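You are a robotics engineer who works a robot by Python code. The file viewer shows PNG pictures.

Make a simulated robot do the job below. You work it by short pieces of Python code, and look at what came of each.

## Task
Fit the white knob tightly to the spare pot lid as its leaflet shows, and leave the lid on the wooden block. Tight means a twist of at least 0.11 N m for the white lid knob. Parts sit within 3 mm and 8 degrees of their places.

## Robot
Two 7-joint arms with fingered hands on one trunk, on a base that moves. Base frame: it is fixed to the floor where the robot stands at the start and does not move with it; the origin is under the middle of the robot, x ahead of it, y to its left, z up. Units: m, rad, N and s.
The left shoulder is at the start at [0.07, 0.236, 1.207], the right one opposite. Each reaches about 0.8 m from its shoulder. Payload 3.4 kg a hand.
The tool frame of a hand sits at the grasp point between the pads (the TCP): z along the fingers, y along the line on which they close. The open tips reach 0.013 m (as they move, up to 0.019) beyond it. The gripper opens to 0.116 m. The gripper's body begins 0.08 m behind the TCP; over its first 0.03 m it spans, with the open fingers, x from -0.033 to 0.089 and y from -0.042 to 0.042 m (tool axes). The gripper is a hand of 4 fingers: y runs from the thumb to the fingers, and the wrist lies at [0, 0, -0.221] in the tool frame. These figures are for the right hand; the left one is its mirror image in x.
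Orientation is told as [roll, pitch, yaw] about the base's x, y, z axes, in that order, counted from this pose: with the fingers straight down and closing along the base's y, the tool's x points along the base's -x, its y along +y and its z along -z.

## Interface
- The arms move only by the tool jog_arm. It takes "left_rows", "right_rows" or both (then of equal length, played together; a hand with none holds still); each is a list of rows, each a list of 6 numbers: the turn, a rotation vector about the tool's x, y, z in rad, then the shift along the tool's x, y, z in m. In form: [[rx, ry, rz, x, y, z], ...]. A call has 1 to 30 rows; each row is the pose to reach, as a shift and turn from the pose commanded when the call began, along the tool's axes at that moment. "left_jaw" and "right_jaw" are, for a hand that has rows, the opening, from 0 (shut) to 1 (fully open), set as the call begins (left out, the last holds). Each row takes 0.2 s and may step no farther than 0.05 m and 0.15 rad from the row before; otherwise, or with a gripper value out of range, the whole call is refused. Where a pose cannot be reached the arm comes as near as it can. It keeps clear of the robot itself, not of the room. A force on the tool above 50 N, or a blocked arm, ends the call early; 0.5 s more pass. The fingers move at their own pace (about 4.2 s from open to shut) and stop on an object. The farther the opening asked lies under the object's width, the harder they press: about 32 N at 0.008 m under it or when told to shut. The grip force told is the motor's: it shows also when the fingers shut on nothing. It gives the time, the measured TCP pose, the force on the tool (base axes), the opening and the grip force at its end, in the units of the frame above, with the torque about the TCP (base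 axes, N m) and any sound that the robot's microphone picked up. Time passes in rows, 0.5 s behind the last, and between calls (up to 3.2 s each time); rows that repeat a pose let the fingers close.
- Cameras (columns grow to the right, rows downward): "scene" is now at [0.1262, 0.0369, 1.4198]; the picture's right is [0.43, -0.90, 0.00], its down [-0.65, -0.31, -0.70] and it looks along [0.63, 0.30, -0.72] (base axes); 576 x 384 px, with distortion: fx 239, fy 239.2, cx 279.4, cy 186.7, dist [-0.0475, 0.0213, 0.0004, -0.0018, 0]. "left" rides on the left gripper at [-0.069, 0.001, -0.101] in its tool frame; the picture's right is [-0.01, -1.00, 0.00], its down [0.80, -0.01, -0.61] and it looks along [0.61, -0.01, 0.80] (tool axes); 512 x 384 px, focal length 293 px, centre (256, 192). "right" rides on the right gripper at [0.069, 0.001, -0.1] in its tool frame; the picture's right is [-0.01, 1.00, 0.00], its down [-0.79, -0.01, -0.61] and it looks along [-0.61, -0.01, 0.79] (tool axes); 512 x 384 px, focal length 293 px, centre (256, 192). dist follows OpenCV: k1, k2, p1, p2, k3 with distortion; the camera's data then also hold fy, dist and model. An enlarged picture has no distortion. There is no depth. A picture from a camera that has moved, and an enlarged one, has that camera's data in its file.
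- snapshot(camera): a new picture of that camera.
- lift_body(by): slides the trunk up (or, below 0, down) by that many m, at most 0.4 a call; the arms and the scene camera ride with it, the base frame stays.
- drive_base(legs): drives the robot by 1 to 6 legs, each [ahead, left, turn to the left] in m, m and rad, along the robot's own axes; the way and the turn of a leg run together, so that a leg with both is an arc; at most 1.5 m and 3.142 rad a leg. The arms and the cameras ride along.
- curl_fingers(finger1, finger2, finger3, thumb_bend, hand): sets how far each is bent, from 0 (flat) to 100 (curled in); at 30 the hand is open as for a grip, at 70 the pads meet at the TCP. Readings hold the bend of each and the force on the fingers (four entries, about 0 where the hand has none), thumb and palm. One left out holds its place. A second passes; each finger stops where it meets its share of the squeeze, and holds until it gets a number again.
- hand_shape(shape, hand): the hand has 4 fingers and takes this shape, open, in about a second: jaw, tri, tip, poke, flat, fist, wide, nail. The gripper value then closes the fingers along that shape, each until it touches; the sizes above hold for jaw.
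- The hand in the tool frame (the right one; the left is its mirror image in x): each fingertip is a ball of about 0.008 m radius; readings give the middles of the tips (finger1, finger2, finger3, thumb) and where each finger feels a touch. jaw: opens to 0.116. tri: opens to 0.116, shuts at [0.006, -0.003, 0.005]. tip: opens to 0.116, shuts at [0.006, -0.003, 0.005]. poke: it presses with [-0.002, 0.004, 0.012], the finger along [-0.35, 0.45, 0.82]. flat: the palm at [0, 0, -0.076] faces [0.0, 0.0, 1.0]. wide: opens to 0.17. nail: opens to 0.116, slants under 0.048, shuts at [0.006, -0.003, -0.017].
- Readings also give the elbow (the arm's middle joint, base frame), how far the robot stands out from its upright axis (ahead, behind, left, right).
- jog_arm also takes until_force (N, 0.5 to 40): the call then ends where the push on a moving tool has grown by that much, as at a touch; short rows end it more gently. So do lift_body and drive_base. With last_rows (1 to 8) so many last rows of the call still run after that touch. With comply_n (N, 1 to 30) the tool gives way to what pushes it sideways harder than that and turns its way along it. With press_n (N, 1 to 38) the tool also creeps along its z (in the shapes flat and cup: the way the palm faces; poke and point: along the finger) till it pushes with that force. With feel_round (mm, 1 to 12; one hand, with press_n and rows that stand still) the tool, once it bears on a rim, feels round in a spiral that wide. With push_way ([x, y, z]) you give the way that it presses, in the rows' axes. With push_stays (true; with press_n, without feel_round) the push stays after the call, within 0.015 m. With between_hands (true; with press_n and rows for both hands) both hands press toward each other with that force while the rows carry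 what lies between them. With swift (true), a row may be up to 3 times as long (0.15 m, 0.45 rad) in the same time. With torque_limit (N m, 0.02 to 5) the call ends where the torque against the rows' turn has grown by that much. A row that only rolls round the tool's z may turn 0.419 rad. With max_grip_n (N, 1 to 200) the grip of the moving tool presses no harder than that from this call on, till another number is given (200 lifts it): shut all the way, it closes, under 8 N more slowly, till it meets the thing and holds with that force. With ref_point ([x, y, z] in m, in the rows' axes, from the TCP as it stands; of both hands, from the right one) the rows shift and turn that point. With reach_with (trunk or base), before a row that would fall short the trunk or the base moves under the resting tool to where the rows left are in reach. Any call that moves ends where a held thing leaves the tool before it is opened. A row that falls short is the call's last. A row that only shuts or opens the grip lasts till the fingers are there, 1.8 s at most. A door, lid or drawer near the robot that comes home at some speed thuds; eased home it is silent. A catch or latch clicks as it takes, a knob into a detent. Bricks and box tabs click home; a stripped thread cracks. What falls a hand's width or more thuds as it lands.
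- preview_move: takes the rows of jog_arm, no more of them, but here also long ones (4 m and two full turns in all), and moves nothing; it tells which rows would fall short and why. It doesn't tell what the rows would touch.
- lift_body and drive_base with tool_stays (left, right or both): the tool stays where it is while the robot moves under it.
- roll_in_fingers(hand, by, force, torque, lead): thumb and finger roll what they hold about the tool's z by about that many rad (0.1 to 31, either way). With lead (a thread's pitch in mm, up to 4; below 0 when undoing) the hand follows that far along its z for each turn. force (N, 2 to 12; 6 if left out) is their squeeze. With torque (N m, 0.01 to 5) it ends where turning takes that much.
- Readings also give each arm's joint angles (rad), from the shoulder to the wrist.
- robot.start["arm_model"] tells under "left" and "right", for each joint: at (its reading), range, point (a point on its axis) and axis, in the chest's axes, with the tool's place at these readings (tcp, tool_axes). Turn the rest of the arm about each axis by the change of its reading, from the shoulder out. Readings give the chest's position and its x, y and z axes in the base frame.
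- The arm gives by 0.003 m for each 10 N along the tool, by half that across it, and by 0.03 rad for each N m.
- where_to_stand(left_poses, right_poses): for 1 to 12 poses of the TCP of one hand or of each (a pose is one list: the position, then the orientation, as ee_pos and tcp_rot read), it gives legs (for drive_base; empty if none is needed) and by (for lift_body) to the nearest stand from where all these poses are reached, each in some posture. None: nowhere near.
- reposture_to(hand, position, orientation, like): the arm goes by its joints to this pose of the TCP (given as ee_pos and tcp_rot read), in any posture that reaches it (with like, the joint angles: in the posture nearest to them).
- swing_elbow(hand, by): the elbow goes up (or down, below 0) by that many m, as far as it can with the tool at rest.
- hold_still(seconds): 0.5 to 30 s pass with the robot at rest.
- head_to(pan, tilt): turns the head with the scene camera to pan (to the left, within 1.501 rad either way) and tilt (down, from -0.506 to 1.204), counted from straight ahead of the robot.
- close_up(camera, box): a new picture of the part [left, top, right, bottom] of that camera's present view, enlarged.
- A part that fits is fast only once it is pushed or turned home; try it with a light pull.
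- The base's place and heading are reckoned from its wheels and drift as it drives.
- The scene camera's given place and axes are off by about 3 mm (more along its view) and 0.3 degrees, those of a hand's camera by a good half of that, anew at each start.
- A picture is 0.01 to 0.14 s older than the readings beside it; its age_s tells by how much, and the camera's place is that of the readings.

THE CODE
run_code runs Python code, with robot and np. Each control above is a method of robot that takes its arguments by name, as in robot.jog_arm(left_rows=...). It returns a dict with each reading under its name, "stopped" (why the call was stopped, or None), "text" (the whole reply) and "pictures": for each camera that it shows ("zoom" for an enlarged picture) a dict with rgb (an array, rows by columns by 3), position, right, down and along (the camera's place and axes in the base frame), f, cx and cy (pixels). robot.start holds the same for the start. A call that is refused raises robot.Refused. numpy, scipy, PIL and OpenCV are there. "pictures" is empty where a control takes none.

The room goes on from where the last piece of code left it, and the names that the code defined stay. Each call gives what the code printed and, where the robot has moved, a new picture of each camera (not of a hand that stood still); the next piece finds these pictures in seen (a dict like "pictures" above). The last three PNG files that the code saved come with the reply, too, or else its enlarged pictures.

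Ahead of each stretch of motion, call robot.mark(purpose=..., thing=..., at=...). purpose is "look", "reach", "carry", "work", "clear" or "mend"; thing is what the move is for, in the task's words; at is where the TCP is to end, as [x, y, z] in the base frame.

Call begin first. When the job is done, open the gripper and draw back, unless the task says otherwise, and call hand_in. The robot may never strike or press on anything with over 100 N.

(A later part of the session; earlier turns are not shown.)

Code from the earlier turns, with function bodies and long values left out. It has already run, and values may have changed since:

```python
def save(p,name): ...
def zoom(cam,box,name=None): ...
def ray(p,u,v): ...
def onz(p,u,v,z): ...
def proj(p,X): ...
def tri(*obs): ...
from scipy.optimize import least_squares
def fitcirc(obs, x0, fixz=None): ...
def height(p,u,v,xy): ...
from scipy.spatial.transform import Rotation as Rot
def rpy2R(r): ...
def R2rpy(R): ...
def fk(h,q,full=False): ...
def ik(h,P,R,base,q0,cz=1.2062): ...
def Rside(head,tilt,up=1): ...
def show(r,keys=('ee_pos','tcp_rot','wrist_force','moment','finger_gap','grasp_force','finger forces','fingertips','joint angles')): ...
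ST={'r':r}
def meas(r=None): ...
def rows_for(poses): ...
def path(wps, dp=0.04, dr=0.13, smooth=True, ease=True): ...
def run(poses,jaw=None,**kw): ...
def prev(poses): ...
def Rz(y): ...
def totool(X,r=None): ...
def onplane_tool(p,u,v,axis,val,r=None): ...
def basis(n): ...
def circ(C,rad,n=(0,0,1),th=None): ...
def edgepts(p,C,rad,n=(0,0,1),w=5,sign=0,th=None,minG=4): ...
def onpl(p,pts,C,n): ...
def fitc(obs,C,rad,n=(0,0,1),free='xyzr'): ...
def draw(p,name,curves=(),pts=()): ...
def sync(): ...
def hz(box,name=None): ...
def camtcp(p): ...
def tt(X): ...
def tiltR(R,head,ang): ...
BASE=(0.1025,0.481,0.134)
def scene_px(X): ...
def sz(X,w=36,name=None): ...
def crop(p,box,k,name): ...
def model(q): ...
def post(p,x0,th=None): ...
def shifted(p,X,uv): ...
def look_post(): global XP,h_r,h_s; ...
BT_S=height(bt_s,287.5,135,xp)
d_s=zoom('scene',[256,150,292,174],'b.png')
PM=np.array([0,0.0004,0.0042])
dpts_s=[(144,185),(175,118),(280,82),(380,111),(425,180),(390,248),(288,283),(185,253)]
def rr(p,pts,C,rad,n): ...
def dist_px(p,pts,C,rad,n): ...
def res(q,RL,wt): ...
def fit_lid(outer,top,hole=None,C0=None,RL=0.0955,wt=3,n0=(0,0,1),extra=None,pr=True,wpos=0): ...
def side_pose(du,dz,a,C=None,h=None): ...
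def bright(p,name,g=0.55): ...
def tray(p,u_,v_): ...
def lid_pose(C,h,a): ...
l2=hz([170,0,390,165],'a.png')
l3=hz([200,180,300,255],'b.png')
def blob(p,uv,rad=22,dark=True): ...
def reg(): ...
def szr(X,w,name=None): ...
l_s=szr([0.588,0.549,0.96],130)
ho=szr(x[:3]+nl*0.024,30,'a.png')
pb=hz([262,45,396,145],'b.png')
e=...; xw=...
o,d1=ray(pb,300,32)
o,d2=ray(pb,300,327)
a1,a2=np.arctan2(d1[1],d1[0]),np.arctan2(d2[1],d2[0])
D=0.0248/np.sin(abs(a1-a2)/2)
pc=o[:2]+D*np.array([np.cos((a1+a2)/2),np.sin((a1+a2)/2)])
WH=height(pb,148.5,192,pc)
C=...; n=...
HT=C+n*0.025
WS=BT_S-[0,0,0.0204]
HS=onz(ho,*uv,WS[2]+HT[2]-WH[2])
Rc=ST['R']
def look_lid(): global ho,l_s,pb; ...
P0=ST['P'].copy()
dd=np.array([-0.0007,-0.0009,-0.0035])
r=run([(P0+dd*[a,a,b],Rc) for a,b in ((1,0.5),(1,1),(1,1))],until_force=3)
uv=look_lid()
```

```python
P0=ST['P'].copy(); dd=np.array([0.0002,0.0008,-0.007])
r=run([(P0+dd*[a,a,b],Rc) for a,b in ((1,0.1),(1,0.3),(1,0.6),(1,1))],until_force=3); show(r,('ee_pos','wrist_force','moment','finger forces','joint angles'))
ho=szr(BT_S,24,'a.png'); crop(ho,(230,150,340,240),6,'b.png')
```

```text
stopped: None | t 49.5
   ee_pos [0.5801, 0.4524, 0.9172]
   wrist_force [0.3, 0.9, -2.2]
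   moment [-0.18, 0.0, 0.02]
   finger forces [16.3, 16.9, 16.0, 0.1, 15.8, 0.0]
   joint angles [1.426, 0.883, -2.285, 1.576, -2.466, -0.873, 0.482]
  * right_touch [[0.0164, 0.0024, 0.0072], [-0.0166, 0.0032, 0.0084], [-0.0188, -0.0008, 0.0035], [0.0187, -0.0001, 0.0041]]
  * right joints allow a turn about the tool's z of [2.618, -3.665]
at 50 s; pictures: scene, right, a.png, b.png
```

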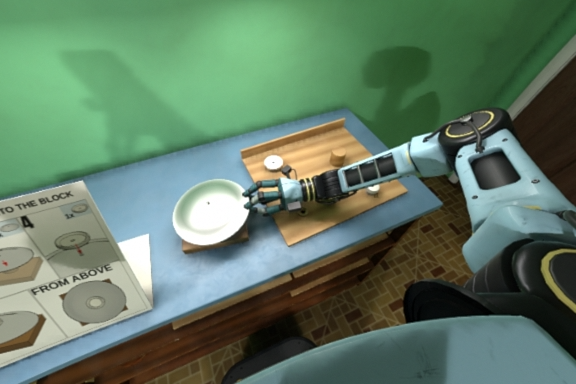

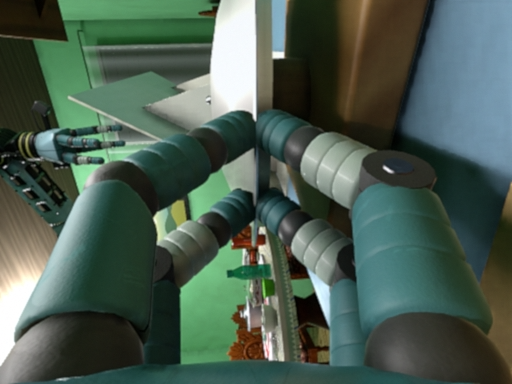

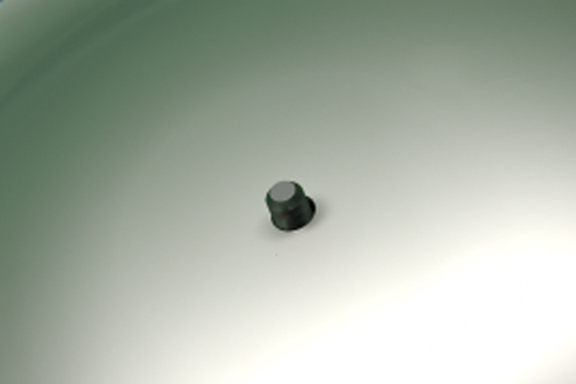

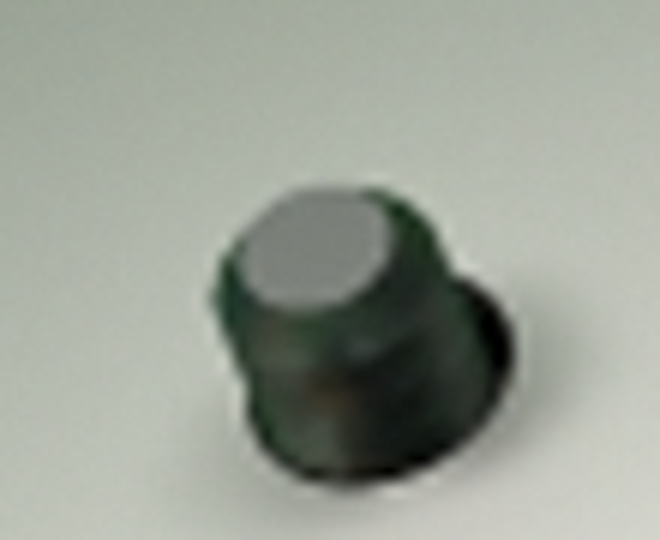

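```python
P0=ST['P'].copy(); dd=np.array([0.0002,0.0003,-0.0145])
r=run([(P0+dd*b,Rc) for b in (0.2,0.45,0.7,0.85,0.95,1,1)],until_force=3); show(r,('ee_pos','tcp_rot','wrist_force','moment','finger forces','joint angles'))
ho=szr(BT_S,24,'a.png'); pb=hz([170,45,330,165],'b.png')
```

```text
stopped: None | t 51.3
   ee_pos [0.5822, 0.4532, 0.9029]
   tcp_rot [-1.482, 0.005, 3.05]
   wrist_force [0.1, -0.2, -0.9]
   moment [-0.01, -0.01, -0.05]
   finger forces [16.1, 16.2, 15.9, 0.0, 16.1, 0.1]
   joint angles [1.379, 0.85, -2.274, 1.52, -2.456, -0.899, 0.464]
  * right_touch [[0.0179, 0.0018, 0.0052], [-0.0179, 0.0023, 0.0063], [-0.0186, -0.0013, 0.0043], [0.0182, -0.0012, 0.0037]]
  * right joints allow a turn about the tool's z of [2.618, -3.665]
at 51 s; pictures: scene, right, a.png, b.png
```

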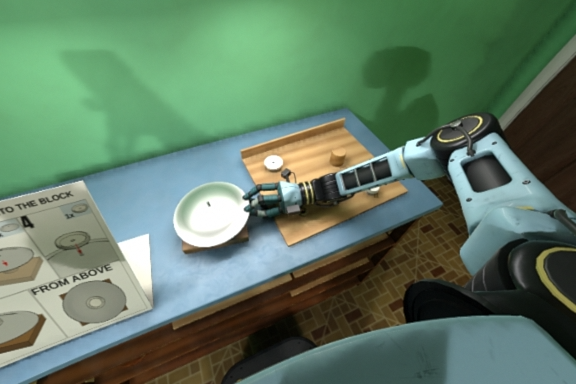

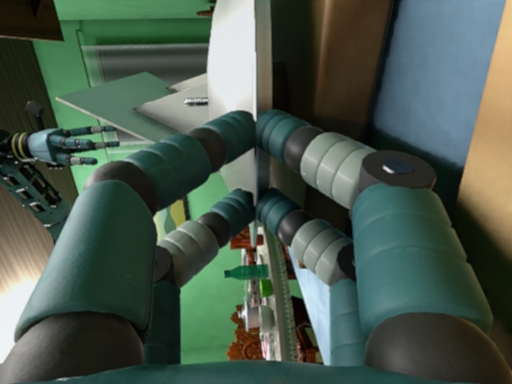

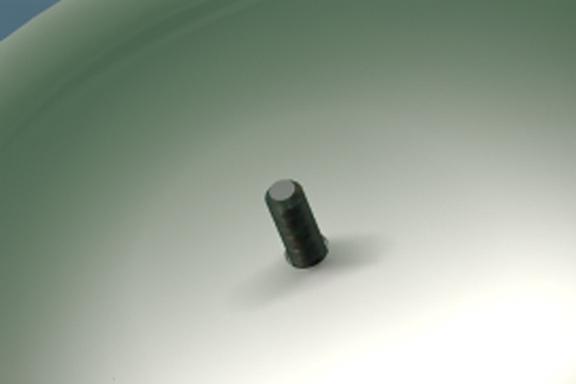

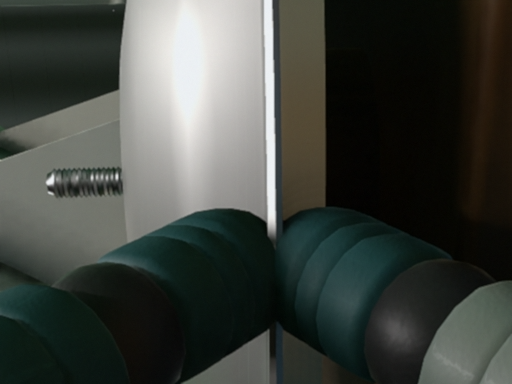

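```python
PN=ST['P']+ST['R']@PM; h85=np.radians(85); u85=np.array([np.cos(h85),np.sin(h85),0])
rel=[side_pose(0,0,8,PN,h85),side_pose(-0.001,-0.0005,12,PN,h85),side_pose(-0.004,-0.001,15,PN,h85),side_pose(-0.014,0,18,PN,h85),side_pose(-0.028,0.003,21,PN,h85)]
q=np.array(r['right_joint angles'])
for P_,R_ in rel+[side_pose(-0.04,0.025,26,PN,h85)]: q,e,el=ik('right',P_,R_,BASE,q)
print(q,e); qa=q.copy()
DISC=np.array([0.7345,0.349,0.878])
for psi in (175,130,100):
    qb,e,el=ik('right',DISC+[0,0,0.05],Rz(np.radians(psi)),BASE,np.array([1.35,0.5,-1.5,0.9,-1.85,1.5,0])); print(psi,qb,e,el)
    print('   block',ik('right',[0.588,0.55,0.95],Rz(np.radians(psi)),BASE,qb)[:2],'knob',ik('right',[0.56,0.105,0.89],Rz(np.radians(psi)),BASE,qb)[:2])
qb,e,el=ik('right',DISC+[0,0,0.05],Rz(np.radians(150)),BASE,qb)
Rb_=Rot.from_euler('z',BASE[2]).as_matrix(); cb=np.array([BASE[0]+0.005,BASE[1],1.2062])
def fkw(q): p,R_=fk('right',q); return Rb_@p+cb,Rb_@R_
jp=[fkw(qa+(qb-qa)*t) for t in np.linspace(0,1,15)]
for p,R_ in jp: print(p,R_[:,2])
prev(rel+jp)
```

```text
[ 1.88    0.9707 -2.5656  1.8187 -2.7778 -0.5661  0.8669] 9.500291633500375e-05
175 [ 1.4016  0.4511 -1.4416  0.9451 -1.7267  1.5289 -0.8614] 0.00013902888034483126 [0.4717 0.1955 1.1667]
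   block (array([ 1.4007,  0.1927, -1.4601,  1.3631, -1.7488,  1.6141, -0.1918]), np.float64(0.00011846762051259717)) knob (array([ 1.2703,  1.4966, -1.5492,  1.8409, -1.6695,  1.3123, -0.9921]), np.float64(0.0001930095316778653))
130 [ 1.3907  0.4497 -1.4187  0.9451 -1.7452  1.5378 -0.0776] 1.7505683567717894e-05 [0.4714 0.1957 1.1645]
   block (array([ 1.3852,  0.191 , -1.4397,  1.3632, -1.7675,  1.6278,  0.591 ]), np.float64(0.00011766050188831983)) knob (array([ 1.2522,  1.4966, -1.5303,  1.8409, -1.6705,  1.3135, -0.2069]), np.float64(0.00019393866573807364))
100 [ 1.382   0.4484 -1.4001  0.9451 -1.7603  1.545   0.4446] 6.56743741631447e-05 [0.4712 0.1959 1.1628]
   block (array([ 1.3726,  0.1893, -1.4231,  1.3634, -1.7828,  1.6389,  1.1124]), np.float64(0.00011699625722187702)) knob (array([ 1.2376,  1.4966, -1.515 ,  1.841 , -1.6713,  1.3145,  0.3166]), np.float64(0.00019479043334088474))
[0.5794 0.4141 0.9303] [ 0.0783  0.8954 -0.4383]
[0.6343 0.4154 0.9322] [ 0.2352  0.8476 -0.4756]
[0.6852 0.4129 0.938 ] [ 0.3801  0.7791 -0.4985]
[0.7307 0.407  0.9461] [ 0.5071  0.6926 -0.513 ]
[0.7696 0.3982 0.9548] [ 0.611   0.5917 -0.5259]
[0.8011 0.387  0.9625] [ 0.6878  0.4812 -0.5435]
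[0.8247 0.3745 0.9679] [ 0.7344  0.3669 -0.571 ]
[0.8399 0.3617 0.9701] [ 0.7489  0.2553 -0.6116]
[0.8466 0.35   0.9686] [ 0.7301  0.1534 -0.6659]
[0.8451 0.3405 0.9636] [ 0.6782  0.0676 -0.7318]
[0.8356 0.3342 0.9559] [ 0.594   0.0033 -0.8044]
[0.8188 0.3319 0.9468] [ 0.4799 -0.0356 -0.8766]
[0.7955 0.3339 0.938 ] [ 0.3392 -0.0477 -0.9395]
[0.7669 0.3398 0.9311] [ 0.1771 -0.0345 -0.9836]
[0.7345 0.349  0.928 ] [ 0.0001 -0.     -1.    ]
every row is in reach
right fingertips at the last pose, as now bent (base frame): [[0.747, 0.334, 0.925], [0.714, 0.353, 0.925], [0.72, 0.363, 0.926], [0.753, 0.343, 0.925]]
at 51 s; pictures: scene
```

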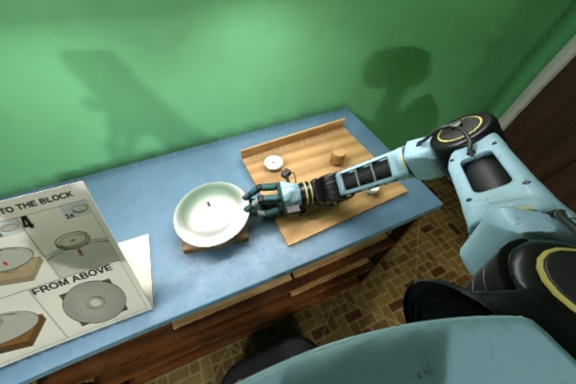

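```python
def path_from(start,wps,**k):
    sv=(ST['P'],ST['R']); ST['P'],ST['R']=start; ps=path(wps,**k); ST['P'],ST['R']=sv; return ps
Rd=Rz(np.radians(150))
psd=path_from(rel[-1],[(rel[-1][0]+[0.02,-0.012,0.028],Rside(np.radians(76),np.radians(27),-1)),(DISC+[0,0,0.045],Rd)],dp=0.035,dr=0.13)
q=np.array(r['right_joint angles'])
for P_,R_ in rel+psd:
    q,e,el=ik('right',P_,R_,BASE,q); print(P_,q,round(e,3))
prev(rel+psd)
```

```text
[0.5829 0.4535 0.9041] [ 1.4333  0.8579 -2.2996  1.5686 -2.4737 -0.8289  0.4983] 0.0
[0.5828 0.4526 0.9039] [ 1.4992  0.8692 -2.3373  1.6162 -2.5013 -0.7528  0.5369] 0.0
[0.5825 0.4496 0.9036] [ 1.5526  0.877  -2.372   1.6494 -2.526  -0.7025  0.571 ] 0.0
[0.5817 0.4398 0.9048] [ 1.6221  0.8968 -2.4242  1.6856 -2.5637 -0.6669  0.6155] 0.0
[0.5805 0.4259 0.908 ] [ 1.7087  0.9212 -2.4926  1.724  -2.6111 -0.6415  0.6696] 0.0
[0.5883 0.4212 0.9189] [ 1.7888  0.9538 -2.5231  1.7898 -2.608  -0.55    0.7124] 0.0
[0.6015 0.4134 0.9359] [ 1.9159  0.9928 -2.5656  1.879  -2.6453 -0.4011  0.8296] 0.0
[0.6161 0.4063 0.9345] [ 1.9603  0.9622 -2.5656  1.859  -2.8623 -0.3394  1.1151] 0.024
[0.6307 0.3993 0.933 ] [ 1.9618  0.9399 -2.5656  1.8343 -2.8623 -0.2977  1.1565] 0.124
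[0.6453 0.3922 0.9316] [ 1.9623  0.9182 -2.5656  1.812  -2.8623 -0.2507  1.1914] 0.225
[0.6599 0.3851 0.9302] [ 1.962   0.8969 -2.5656  1.793  -2.8623 -0.1961  1.2195] 0.326
[0.6746 0.378  0.9288] [ 1.9612  0.8757 -2.5656  1.7781 -2.8623 -0.1319  1.2401] 0.428
[0.6892 0.3709 0.9274] [ 1.9596  0.8537 -2.5656  1.7665 -2.8623 -0.0581  1.2527] 0.53
[0.7038 0.3639 0.926 ] [ 1.6625  0.6964 -1.9254  1.351  -1.3083  1.0776 -0.3939] 0.001
[0.7184 0.3568 0.9246] [ 1.6627  0.5744 -1.9462  1.1816 -1.3019  1.1895 -0.3994] 0.0
[0.7294 0.3515 0.9235] [ 1.6502  0.4713 -1.9619  1.0256 -1.2968  1.275  -0.4217] 0.0
[0.7345 0.349  0.923 ] [ 1.6397  0.4178 -1.9694  0.9398 -1.2948  1.3161 -0.4395] 0.0
right hand would fall short: row 8, 9, 10, 11, 12, 13, 14, 15, 16, 17 (row 8: joint 3, 5 at its end (1 is at the shoulder); short by 0.004 m and 0.035 rad; another posture of the arm reaches the last pose; with reach_with the robot looks for a place from which the rows are in reach)
right fingertips at the last pose, as now bent (base frame): [[0.747, 0.334, 0.92], [0.714, 0.353, 0.92], [0.72, 0.363, 0.921], [0.753, 0.343, 0.92]]
at 51 s; pictures: scene
```

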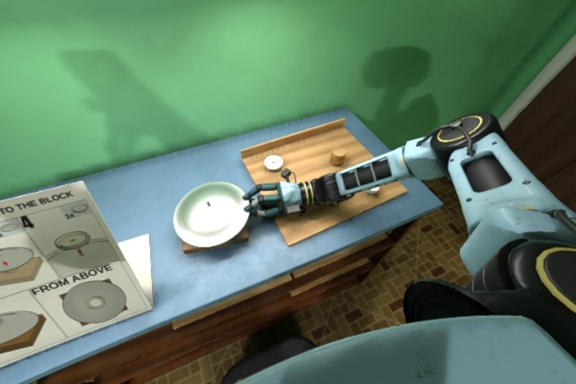

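```python
q=np.array(r['right_joint angles'])
for P_,R_ in rel: q,e,el=ik('right',P_,R_,BASE,q)
qa=q.copy(); PA=rel[-1][0]; PB=DISC+[0,0,0.045]
qb=ik('right',PB,Rd,BASE,np.array([1.5,0.45,-1.7,0.94,-1.55,1.45,-0.43]))[0]
N=17; w=np.ones(N); w[0]=.7; w[-1]=.4; w[-2]=.8; ts=np.cumsum(w)/w.sum(); psd=[]
for t in ts:
    ql=qa+(qb-qa)*t; Pt=PA+(PB-PA)*t+[0,0,0.03*np.sin(np.pi*t)]
    s=least_squares(lambda y:np.r_[(fkw(np.r_[y,ql[4:]])[0]-Pt)*100,0.1*(y-ql[:4])*[1,1,3,1]],ql[:4])
    psd.append((Pt,fkw(np.r_[s.x,ql[4:]])[1]))
psd[-1]=(PB,Rd)
al=[rel[-1]]+psd
print([round(Rot.from_matrix(a[1].T@b[1]).magnitude(),3) for a,b in zip(al[:-1],al[1:])])
for p,R_ in psd[::2]: print(p,R_[:,2],'cam',p+R_@[0.08,0,-0.095])
prev(rel+psd)
```

```text
[0.084, 0.106, 0.093, 0.086, 0.084, 0.087, 0.091, 0.096, 0.101, 0.105, 0.107, 0.109, 0.112, 0.118, 0.13, 0.122, 0.072]
[0.5872 0.4225 0.9128] [ 0.163  0.919 -0.359] cam [0.6506 0.3217 0.948 ]
[0.6066 0.4128 0.9258] [ 0.3412  0.8501 -0.4012] cam [0.6491 0.3045 0.9691]
[0.626  0.4032 0.9364] [ 0.4454  0.7508 -0.4878] cam [0.6548 0.2968 0.9937]
[0.6454 0.3935 0.9434] [ 0.4916  0.6319 -0.5992] cam [0.6675 0.2966 1.0179]
[0.6647 0.3838 0.9459] [ 0.4903  0.4919 -0.7195] cam [0.6866 0.3027 1.0373]
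[0.6841 0.3741 0.9438] [ 0.4413  0.3315 -0.8339] cam [0.712  0.3125 1.0479]
[0.7035 0.3645 0.9377] [ 0.3336  0.1649 -0.9282] cam [0.7439 0.3211 1.0468]
[0.7229 0.3548 0.9289] [ 0.1495  0.0313 -0.9883] cam [0.7814 0.32   1.0328]
[0.7345 0.349  0.923 ] [ 0.  0. -1.] cam [0.8038 0.309  1.018 ]
every row is in reach
right fingertips at the last pose, as now bent (base frame): [[0.747, 0.334, 0.92], [0.714, 0.353, 0.92], [0.72, 0.363, 0.921], [0.753, 0.343, 0.92]]
at 51 s; pictures: scene
```

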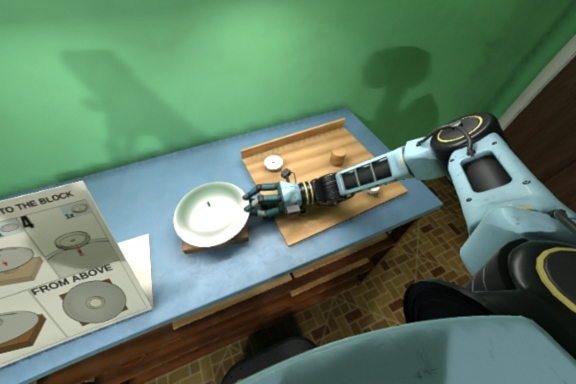

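```python
robot.mark(purpose='clear',thing='spare pot lid',at=rel[-1][0].tolist())
r=run(rel,jaw=0.125); show(r,('ee_pos','wrist_force','finger_gap','finger forces','joint angles'))
if not r['stopped'] and max(r['right_finger forces'])<0.5:
    robot.mark(purpose='reach',thing='white disc under the knob',at=(DISC+[0,0,0.002]).tolist())
    r=run(psd,jaw=0.55); show(r)
    d_r=hz([170,30,342,190],'a.png'); print(camtcp(d_r),ST['P'])
l_s=sz([0.588,0.549,0.91],130,'c.png')
```

```text
stopped: None | t 52.7
   ee_pos [0.5805, 0.4243, 0.9077]
   wrist_force [0.5, -0.1, 0.5]
   finger_gap 0.0154
   finger forces [0.1, 0.0, 0.0, 0.0, 0.0, 0.0]
   joint angles [1.7, 0.93, -2.487, 1.714, -2.625, -0.649, 0.672]
  * right joints allow a turn about the tool's z of [2.269, -3.84]
stopped: None | t 56.7
   ee_pos [0.7341, 0.3503, 0.9252]
   tcp_rot [-0.002, 0.004, 2.619]
   wrist_force [-0.3, 0.2, -0.5]
   moment [0.0, 0.02, 0.01]
   finger_gap 0.0638
   grasp_force 0.1
   finger forces [0.1, 0.0, 0.0, 0.0, 0.0, 0.1]
   fingertips [[0.0189, 0.0403, 0.0044], [-0.0194, 0.0408, 0.0045], [-0.0196, -0.0402, 0.0051], [0.0188, -0.0394, 0.0046]]
   joint angles [1.684, 0.419, -2.061, 0.96, -1.222, 1.271, -0.449]
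  * right joints allow a turn about the tool's z of [3.491, -2.443]
(array([0.7339, 0.3494, 0.9237]), array([-0.0033,  0.0041,  2.6197])) [0.7345 0.349  0.923 ]
at 57 s; pictures: scene, right, a.png, c.png
```

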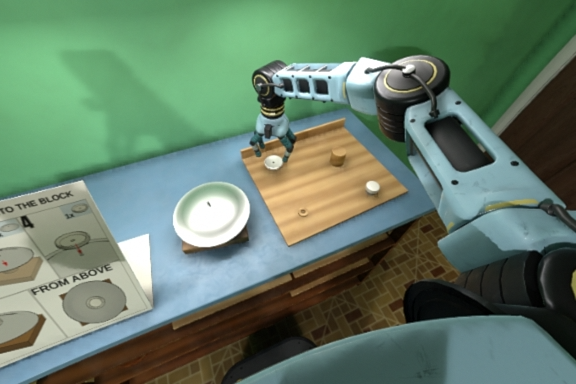

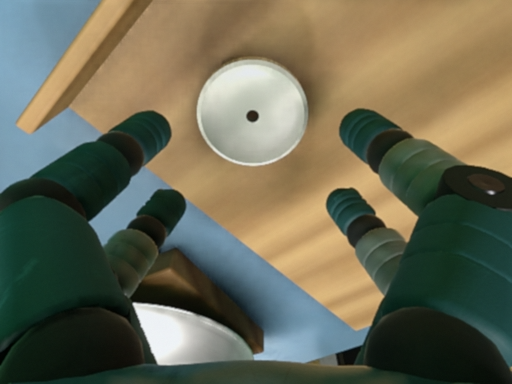

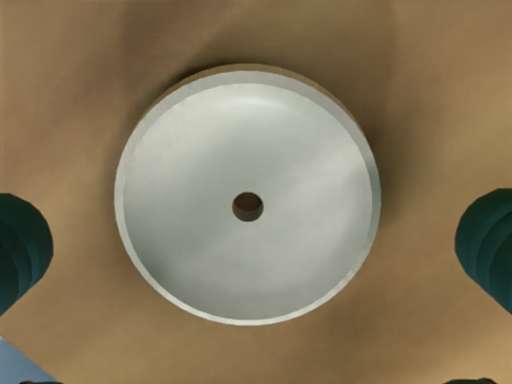

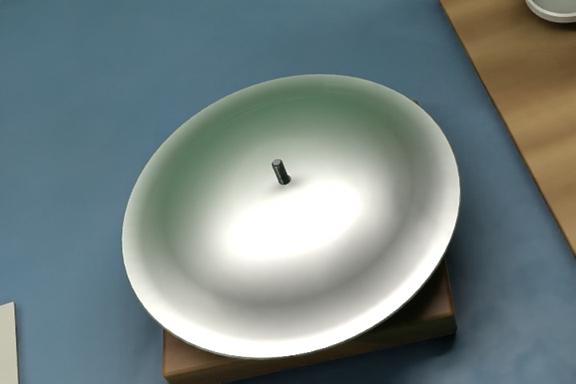

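```python
dp=[(114.5,200),(145,115),(245,70),(340,108),(381,200),(345,286),(248,325),(155,289)]
for rd in (0.028,0.029):
    x,e=fitc([(d_r,dp)],DISC,rd,free='xyz');print(x,e,height(d_r,248,207,x))
d_s2=sz(DISC,36,'a.png')
x,e=fitc([(d_s,dpts_s)],DISC,0.029,free='xyr');print(x,e)
x,e=fitc([(d_s,dpts_s),(d_r,dp)],DISC,0.029);print(x,e)
x,e=fitc([(l_s,[(122,238),(150,160),(220,98),(320,74),(410,103),(460,190),(430,275),(360,333),(250,358),(165,328)])],[0.588,0.549,0.895],0.096,free='xyzab')
pts=edgepts(l_s,x,x[3],n=(x[4],x[5],1),w=2,minG=3); x,e=fitc([(l_s,pts)],x,0.096,n=(x[4],x[5],1),free='xyzab');print('lid',x,e)
k_s=sz([0.56,0.105,0.88],30,'b.png')
```

```text
[0.7423 0.3461 0.8824 0.028  0.     0.    ] 0.03898828675236432 [0.7423 0.3461 0.8797]
[0.7405 0.3473 0.8774 0.029  0.     0.    ] 0.04038008951215283 [0.7404 0.3472 0.8746]
[0.7346 0.3497 0.878  0.029  0.     0.    ] 0.12637686966637574
[0.7395 0.3485 0.8729 0.0293 0.     0.    ] 0.25988271283694836
lid [ 0.5865  0.5494  0.9014  0.096  -0.0008  0.0022] 0.05207303842953337
at 57 s; pictures: a.png, b.png
```

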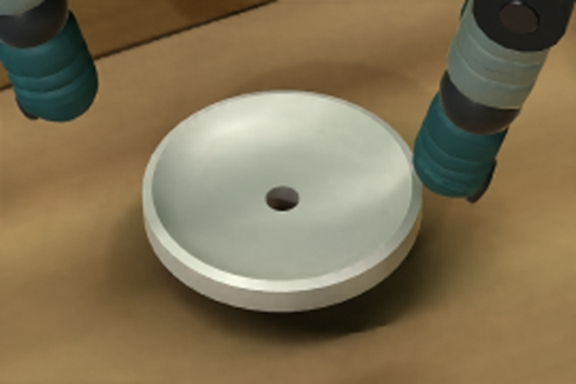

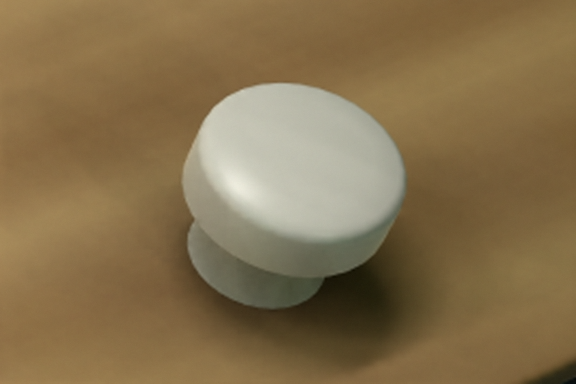

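```python
GD=np.array([0.7404,0.3473,0.879])
robot.mark(purpose='reach',thing='white disc under the knob',at=GD.tolist())
r=run([(GD+[-0.002,0.0005,0.033],Rd),(GD+[0,0,0.018],Rd),(GD+[0,0,0.006],Rd),(GD+[0,0,0.001],Rd),(GD,Rd)],jaw=0.5); show(r,('ee_pos','wrist_force','finger_gap','finger forces','fingertips'))
d_r=hz([150,70,362,240],'a.png'); d_s2=sz(DISC,44,'b.png')
x=np.array([0.7405,0.3473,0.8774])
for w in (10,4,2):
    pts=edgepts(d_r,x,0.029,w=w,sign=-1,minG=5); x,e=fitc([(d_r,pts)],x,0.029,free='xyz')
print(x,e,tt(x))
```

```text
stopped: None | t 58.8
   ee_pos [0.74, 0.3449, 0.8803]
   wrist_force [0.3, -0.1, 0.8]
   finger_gap 0.0577
   finger forces [0.1, 0.1, 0.0, 0.0, 0.0, 0.0]
   fingertips [[0.0194, 0.0368, 0.0033], [-0.0189, 0.0372, 0.0046], [-0.0191, -0.0375, 0.0055], [0.0189, -0.0373, 0.006]]
  * right joints allow a turn about the tool's z of [3.491, -2.443]
[0.7403 0.3488 0.8772 0.029  0.     0.    ] 0.04262545026684917 [-0.0008 -0.0012  0.0018]
at 59 s; pictures: scene, right, a.png, b.png
```

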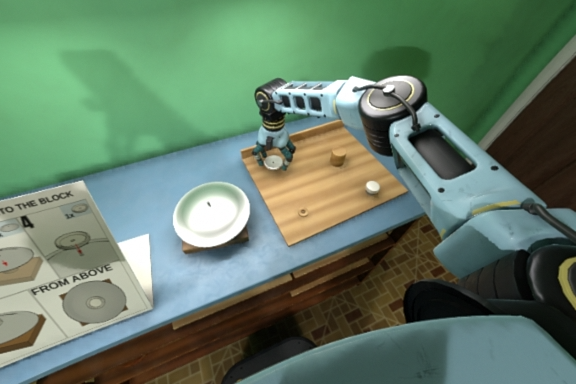

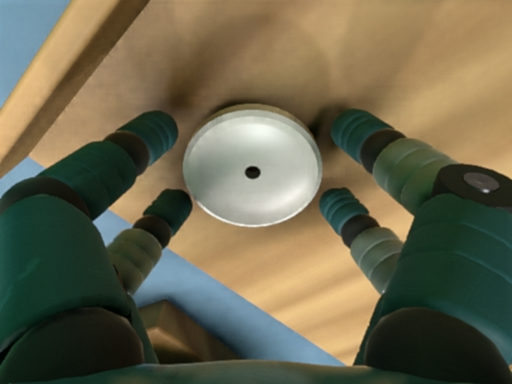

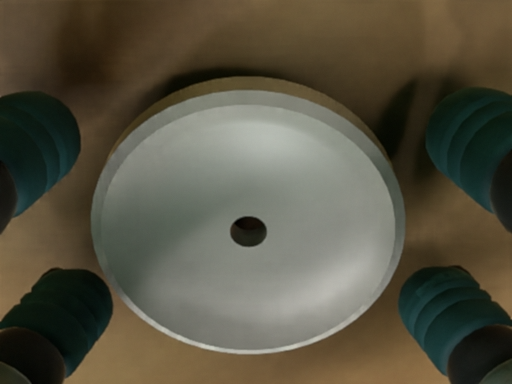

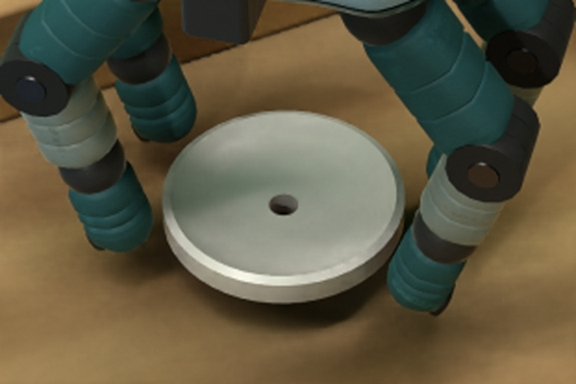

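```python
GD=ST['P']+ST['R']@np.array([-0.0007,-0.0012,0])
r=run([(GD,Rd)]*3,jaw=0.25,max_grip_n=4); show(r)
d_r=hz([150,70,362,240],'a.png')
def disc_in_hand(p,x0):
    x=np.r_[np.array(x0)[:3],0.029,0,0]
    for w in (10,4,2):
        pts=edgepts(p,x,0.029,n=(x[4],x[5],1),w=w,sign=-1,minG=5); x,e=fitc([(p,pts)],x,0.029,n=(x[4],x[5],1),free='xyz' if w>2 else 'xyzab')
    print('disc',x,e,tt(x)); return x
x=disc_in_hand(d_r,x)
```

```text
stopped: None | t 59.8
   ee_pos [0.7387, 0.3477, 0.8805]
   tcp_rot [-0.002, 0.006, 2.619]
   wrist_force [0.0, -0.7, 0.7]
   moment [0.04, -0.03, 0.03]
   finger_gap 0.0431
   grasp_force 3.6
   finger forces [3.1, 3.9, 3.5, 0.0, 3.5, 0.1]
   fingertips [[0.0191, 0.0287, 0.0053], [-0.019, 0.0299, 0.0047], [-0.0188, -0.0283, 0.0049], [0.019, -0.0294, 0.0042]]
   joint angles [1.58, 0.367, -2.059, 0.843, -1.232, 1.213, -0.499]
  * left_mean force [0.13, -0.24, -0.13]
  * right_mean force [0.22, -0.11, -0.03]
  * right_touch [[0.0152, 0.0232, 0.0052], [-0.0149, 0.0248, 0.0052], [-0.0156, -0.0242, 0.0039], [0.0151, -0.0235, 0.0043]]
  * right joints allow a turn about the tool's z of [3.491, -2.443]
disc [ 0.7411  0.3483  0.8777  0.029   0.0097 -0.0059] 0.016903638660032083 [ 0.0008 -0.      0.0013]
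at 60 s; pictures: scene, right, a.png
```

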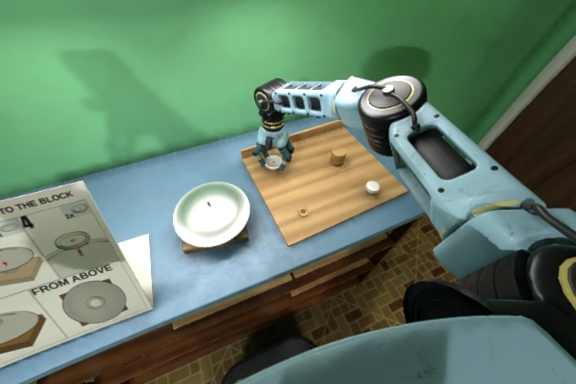

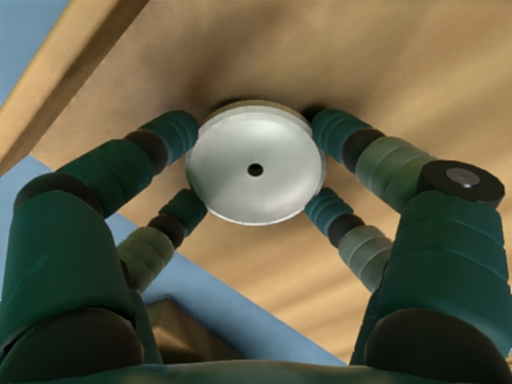

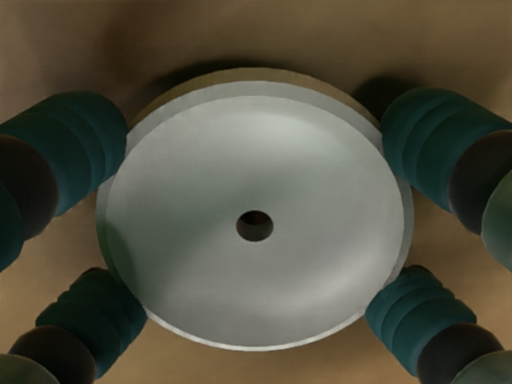

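```python
Re=Rz(np.radians(188)); TD=np.array([0.588,0.550,0.957])
robot.mark(purpose='carry',thing='white disc under the knob',at=[0.588,0.550,0.932])
up=[(GD+[0,0,z],Rd) for z in (0.004,0.012,0.026)]
ps=up+path_from(up[-1],[((0.715,0.382,0.95),Rz(np.radians(157))),((0.63,0.495,0.97),Rz(np.radians(180))),(TD+[0.004,-0.005,0.005],Re),(TD,Re)],dp=0.032)
r=run(ps); show(r)
d_r=hz([150,70,362,240],'a.png'); x=disc_in_hand(d_r,ST['P']+[0,0,-0.0013]); print(camtcp(d_r),ST['P'])
ho=szr(BT_S+[0,0,0.006],44,'b.png')
```

```text
stopped: None | t 62.9
   ee_pos [0.5871, 0.5514, 0.9567]
   tcp_rot [0.004, 0.005, -3.007]
   wrist_force [-1.0, 0.1, -0.5]
   moment [0.03, -0.05, 0.03]
   finger_gap 0.0432
   grasp_force 3.7
   finger forces [3.2, 3.7, 3.5, 0.0, 3.4, 0.0]
   fingertips [[0.0191, 0.0287, 0.0053], [-0.019, 0.0299, 0.0047], [-0.0188, -0.0283, 0.0049], [0.019, -0.0294, 0.0042]]
   joint angles [1.799, 0.159, -1.963, 1.393, -1.281, 1.269, -0.426]
  * right_touch [[0.015, 0.0249, 0.0052], [-0.0152, 0.025, 0.0051], [-0.0153, -0.0235, 0.0048], [0.0148, -0.024, 0.0047]]
  * right joints allow a turn about the tool's z of [3.665, -2.443]
disc [ 0.5888  0.55    0.9557  0.029   0.0112 -0.0032] 0.017680460772022122 [0.0008 0.0001 0.0013]
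(array([0.5868, 0.5504, 0.9568]), array([ 0.0019,  0.0049, -3.0064])) [0.588 0.55  0.957]
Traceback (most recent call last):
  File "code71", line 8, in <module>
    ho=szr(BT_S+[0,0,0.006],44,'b.png')
  File "code58", line 11, in szr
    p=dict(sz(X,w,name)); p['position']=p['position']+reg(); return p
                                                      ~~~^^
  File "code58", line 9, in reg
    p=sz(DREF,36); uv,_=blob(p,proj(p,DREF),40); q=shifted(p,DREF,uv); return q['position']-p['position']
                        ~~~~^^^^^^^^^^^^^^^^^^^
  File "code58", line 5, in blob
    cs,_=cv2.findContours(m,cv2.RETR_EXTERNAL,cv2.CHAIN_APPROX_NONE); c=max(cs,key=cv2.contourArea); el=cv2.fitEllipse(cv2.convexHull(c))
                                                                        ~~~^^^^^^^^^^^^^^^^^^^^^^^^
ValueError: max() iterable argument is empty
at 63 s; pictures: scene, right, a.png, b.png
```

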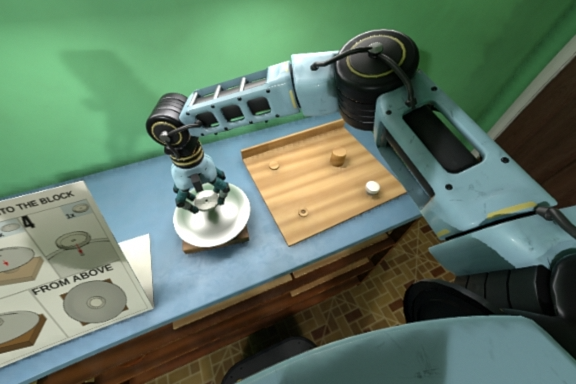

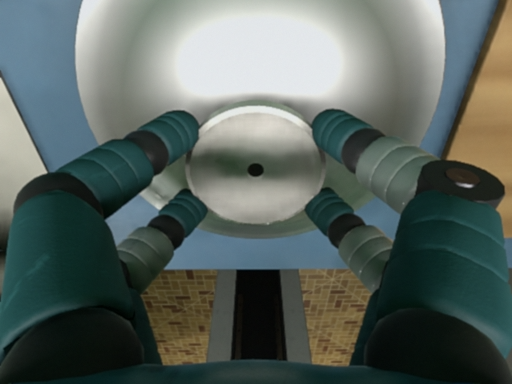

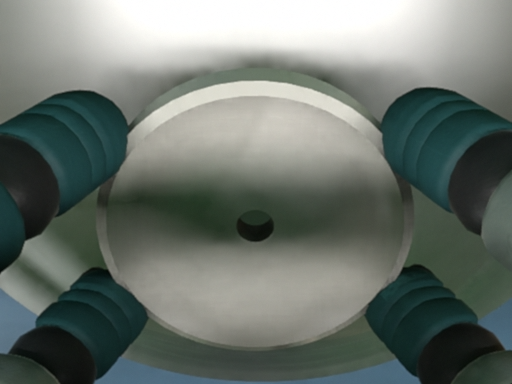

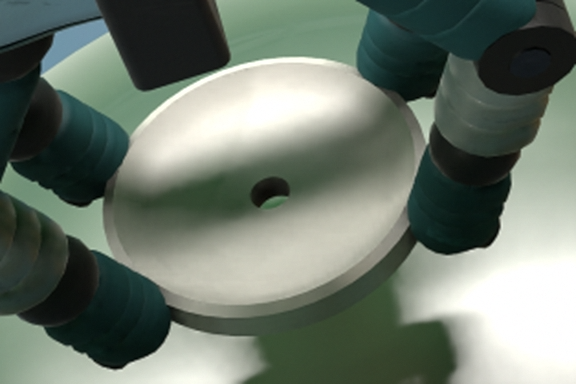

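```python
l_prev=l_s
def rimfit(p,x0,ws=(8,3,2),free='xyz',R_=0.096,**k):
    x=np.r_[np.array(x0)[:3],R_]
    for w in ws:
        pts=edgepts(p,x,x[3],w=w,minG=4,**k); x,e=fitc([(p,pts)],x,x[3],free=free)
    return x,pts
DHT=np.array([0.0008,0.0001,0.0041])
def look_disc():
    global XL,TIPC
    lh=hz([0,0,512,384]); xh,ph=rimfit(lh,XL)
    ls=sz([0.588,0.549,0.91],130); xs,ps_=rimfit(ls,[0.5865,0.5494,0.9014],ws=(3,2))
    hs_=sz(ST['P']+[0,0,-0.006],36,'a.png'); hh=hz([225,146,289,194],'b.png')
    DH=ST['P']+ST['R']@DHT
    return lh,xh,ph,ls,xs,ps_,hs_,hh,DH
XL=np.array([0.588,0.548,0.899])
lh,xh,ph,ls,xs,ps_,hs_,hh,DH=look_disc(); print(xh,xs,DH,proj(hh,DH),proj(hs_,DH))
draw(lh,'c.png',[circ(xh,0.096)],ph)
xp_,_=rimfit(l_prev,[0.5865,0.5494,0.9014],ws=(3,2)); print(xp_,height(l_prev,277.5,162.5,xp_))
```

```text
[0.5908 0.5483 0.9025 0.096  0.     0.    ] [0.5867 0.5494 0.9011 0.096  0.     0.    ] [0.5888 0.55   0.9529] [244.4214 193.404 ] [286.473  183.7195]
[0.5867 0.5495 0.901  0.096  0.     0.    ] [0.5867 0.5495 0.9407]
at 63 s; pictures: a.png, b.png, c.png
```

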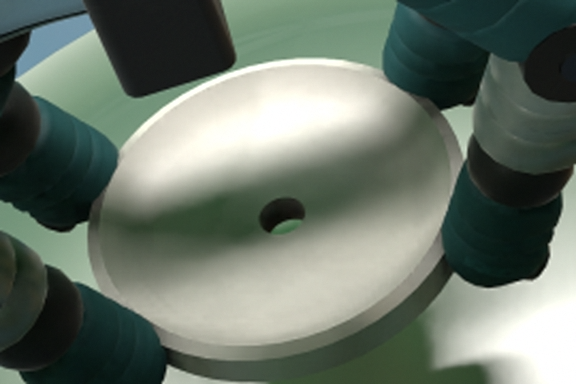

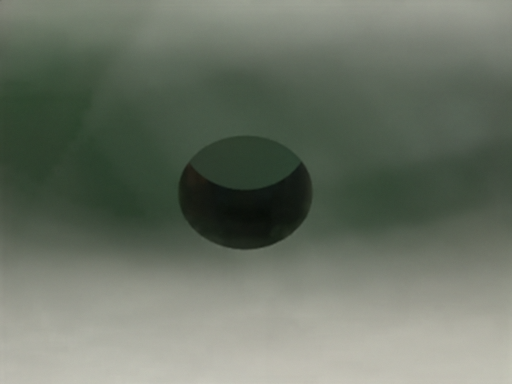

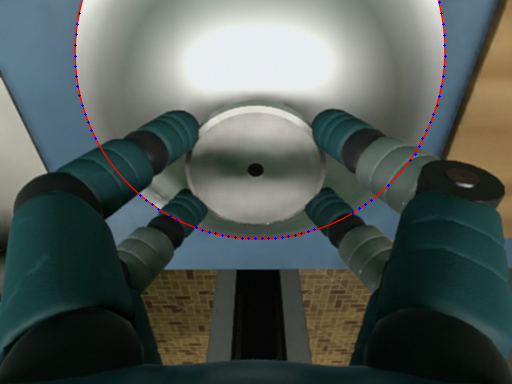

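```python
sh=shifted(hs_,DH,(282,215))['position']-hs_['position']; print(sh)
def lines(o1,X1,o2,X2):
    A=np.zeros((3,3));b=np.zeros(3)
    for o,X in ((o1,X1),(o2,X2)):
        d=(X-o)/np.linalg.norm(X-o);M=np.eye(3)-np.outer(d,d);A+=M;b+=M@o
    X=np.linalg.solve(A,b);return X,np.linalg.norm(M@(X-o))
tipv=np.array([0,0,0.0396])
TIPC,e=lines(lh['position'],xh[:3]+tipv,ls['position']+sh,xs[:3]+sh+tipv);print(TIPC,e,'tip - hole',TIPC-DH)
```

```text
[ 0.0038 -0.0017  0.0027]
[0.5911 0.5481 0.9425] 0.00020353217672935427 tip - hole [ 0.0023 -0.0019 -0.0104]
at 63 s; pictures: none, as the robot has not moved
```

```python
P0=ST['P'].copy(); dd=np.array([0.0021,-0.0017,-0.0035]); XL=xh[:3].copy()
r=run([(P0+dd*[a,a,b],Re) for a,b in ((0.8,0.4),(1,1),(1,1))]); show(r,('ee_pos','wrist_force','finger forces'))
def off_disc():
    global XL
    lh,xh,ph,ls,xs,ps_,hs_,hh,DH=look_disc(); XL=xh[:3].copy()
    T=xh[:3]+tipv+[0.0003,-0.0002,0.0004]; print('tip - hole',T-DH); return T-DH
o=off_disc()
```

```text
stopped: None | t 63.6
   ee_pos [0.5894, 0.5481, 0.9522]
   wrist_force [-0.6, 0.8, 0.2]
   finger forces [3.2, 3.7, 3.4, 0.0, 3.4, 0.0]
  * right_touch [[0.0144, 0.0244, 0.0047], [-0.0151, 0.0253, 0.0045], [-0.0149, -0.0233, 0.0045], [0.015, -0.0243, 0.0038]]
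  * right joints allow a turn about the tool's z of [3.665, -2.443]
tip - hole [-0.0001  0.0003 -0.007 ]
at 64 s; pictures: scene, right, a.png, b.png
```

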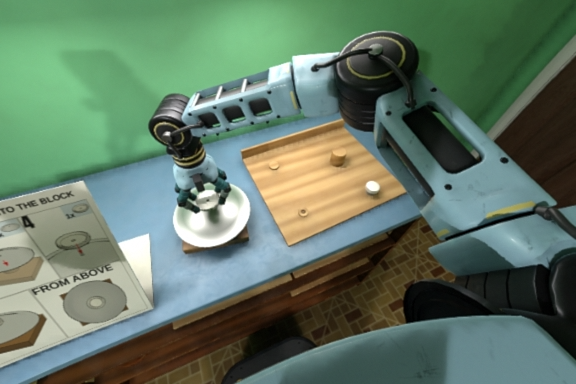

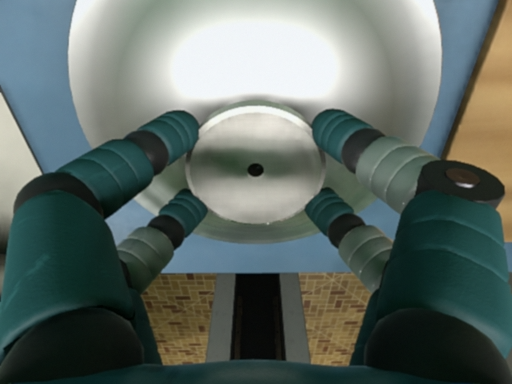

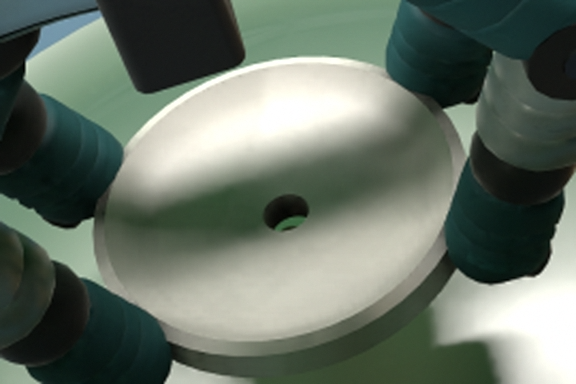

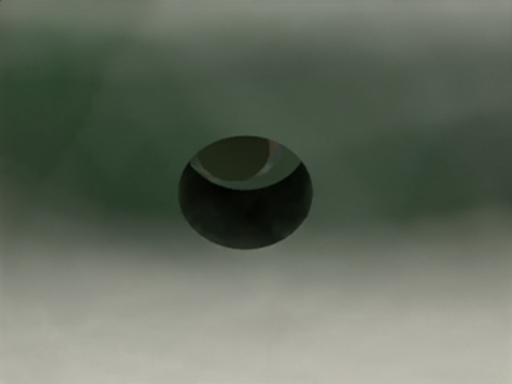

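```python
P0=ST['P']+Re@np.array([-0.0004,-0.0007,0]); Z0=P0[2]
r=run([(P0-[0,0,z],Re) for z in (0.0002,0.001,0.0025,0.005,0.009,0.013,0.0155,0.017)],until_force=3); show(r,('ee_pos','wrist_force','moment','finger forces'))
print(Z0-ST['P'][2]); XL=XL; 
hs_=sz(ST['P']+[0,0,-0.006],44,'a.png'); hh=hz([150,70,362,240],'b.png')
```

```text
stopped: None | t 65.5
   ee_pos [0.5883, 0.5486, 0.9363]
   wrist_force [-0.1, 0.6, -0.4]
   moment [0.0, 0.02, -0.03]
   finger forces [3.6, 3.7, 3.6, 0.0, 3.4, 0.0]
  * right_touch [[0.0147, 0.0246, 0.0046], [-0.0152, 0.0246, 0.0056], [-0.0156, -0.0238, 0.0043], [0.0148, -0.0245, 0.0043]]
  * right joints allow a turn about the tool's z of [3.665, -2.443]
0.017000000000000015
at 65 s; pictures: scene, right, a.png, b.png
```

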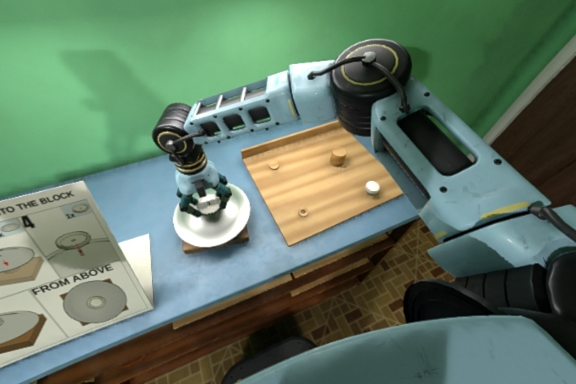

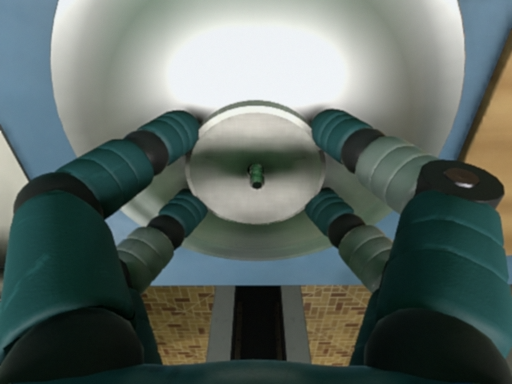

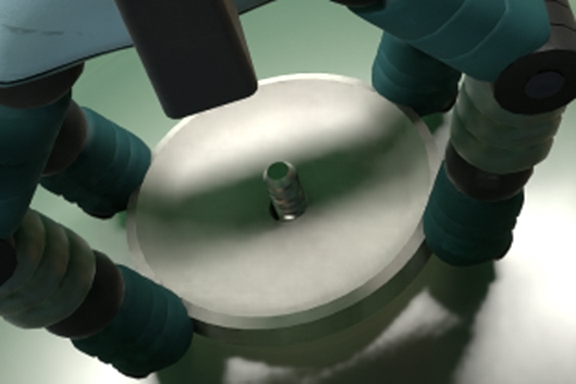

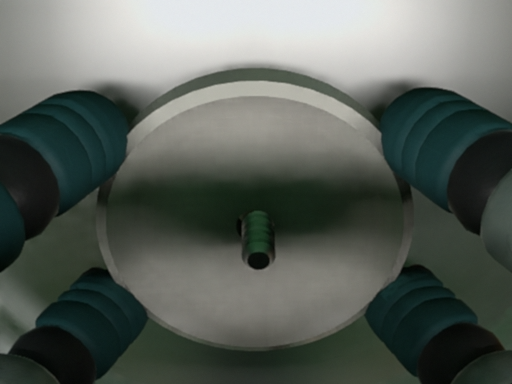

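```python
xf,e=fitc([(k_s,[(187,243),(200,276),(235,301),(272,308),(305,299),(324,280),(192,222)])],[0.56,0.105,0.857],0.013,free='xyr');print('foot',xf,e)
for nm,pp in (('head low',[(183,182),(200,228),(250,265),(310,277),(360,263),(386,232)]),('head up',[(198,130),(225,97),(280,83),(345,100),(395,145),(405,180),(396,212)])):
    s=least_squares(lambda y:rr(k_s,pp,np.r_[xf[:2],y[0]],y[1],np.array([0,0,1.]))*1e3,[0.88,0.018]) if callable(rr) else None
    print(nm,s.x,np.round(s.fun,2))
print(height(k_s,302,157,xf))
DH=ST['P']+ST['R']@DHT; print('bolt over disc',height(hh,258.5,260.5,DH)-DH, DH)
```

```text
foot [0.5616 0.1019 0.857  0.0132 0.     0.    ] 0.02185743919907823
head low [0.8745 0.0189] [-0.1   0.21  0.09 -0.14 -0.22  0.16]
head up [0.8855 0.019 ] [ 0.42  0.1   0.17  0.06 -0.13 -0.36 -0.27]
[0.562  0.1022 0.8866]
bolt over disc [ 0.0001 -0.0006  0.0109] [0.5904 0.5489 0.9324]
at 65 s; pictures: none, as the robot has not moved
```

```python
P0=ST['P'].copy()
r=run([(P0-[0,0,0.0015],Re)],until_force=3)
P0=ST['P'].copy()
robot.mark(purpose='clear',thing='white disc under the knob',at=(P0+[0,0,0.04]).tolist())
r=run([(P0+[0,0,z],Re) for z in (0,0.001,0.008,0.025,0.04)],jaw=0.5); show(r,('ee_pos','wrist_force','finger_gap','finger forces','joint angles'))
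c_h=hz([0,0,512,384]); c_hz=hz([176,50,336,190],'a.png'); c_s=sz([0.588,0.549,0.91],130); c_sz=sz([0.588,0.549,0.935],40,'b.png')
```

```text
stopped: None | t 68.1
   ee_pos [0.5898, 0.5495, 0.9756]
   wrist_force [-0.7, -0.8, 0.6]
   finger_gap 0.058
   finger forces [0.0, 0.1, 0.0, 0.0, 0.0, 0.1]
   joint angles [1.845, 0.166, -1.963, 1.389, -1.237, 1.29, -0.445]
  * right joints allow a turn about the tool's z of [3.665, -2.443]
at 68 s; pictures: scene, right, a.png, b.png
```

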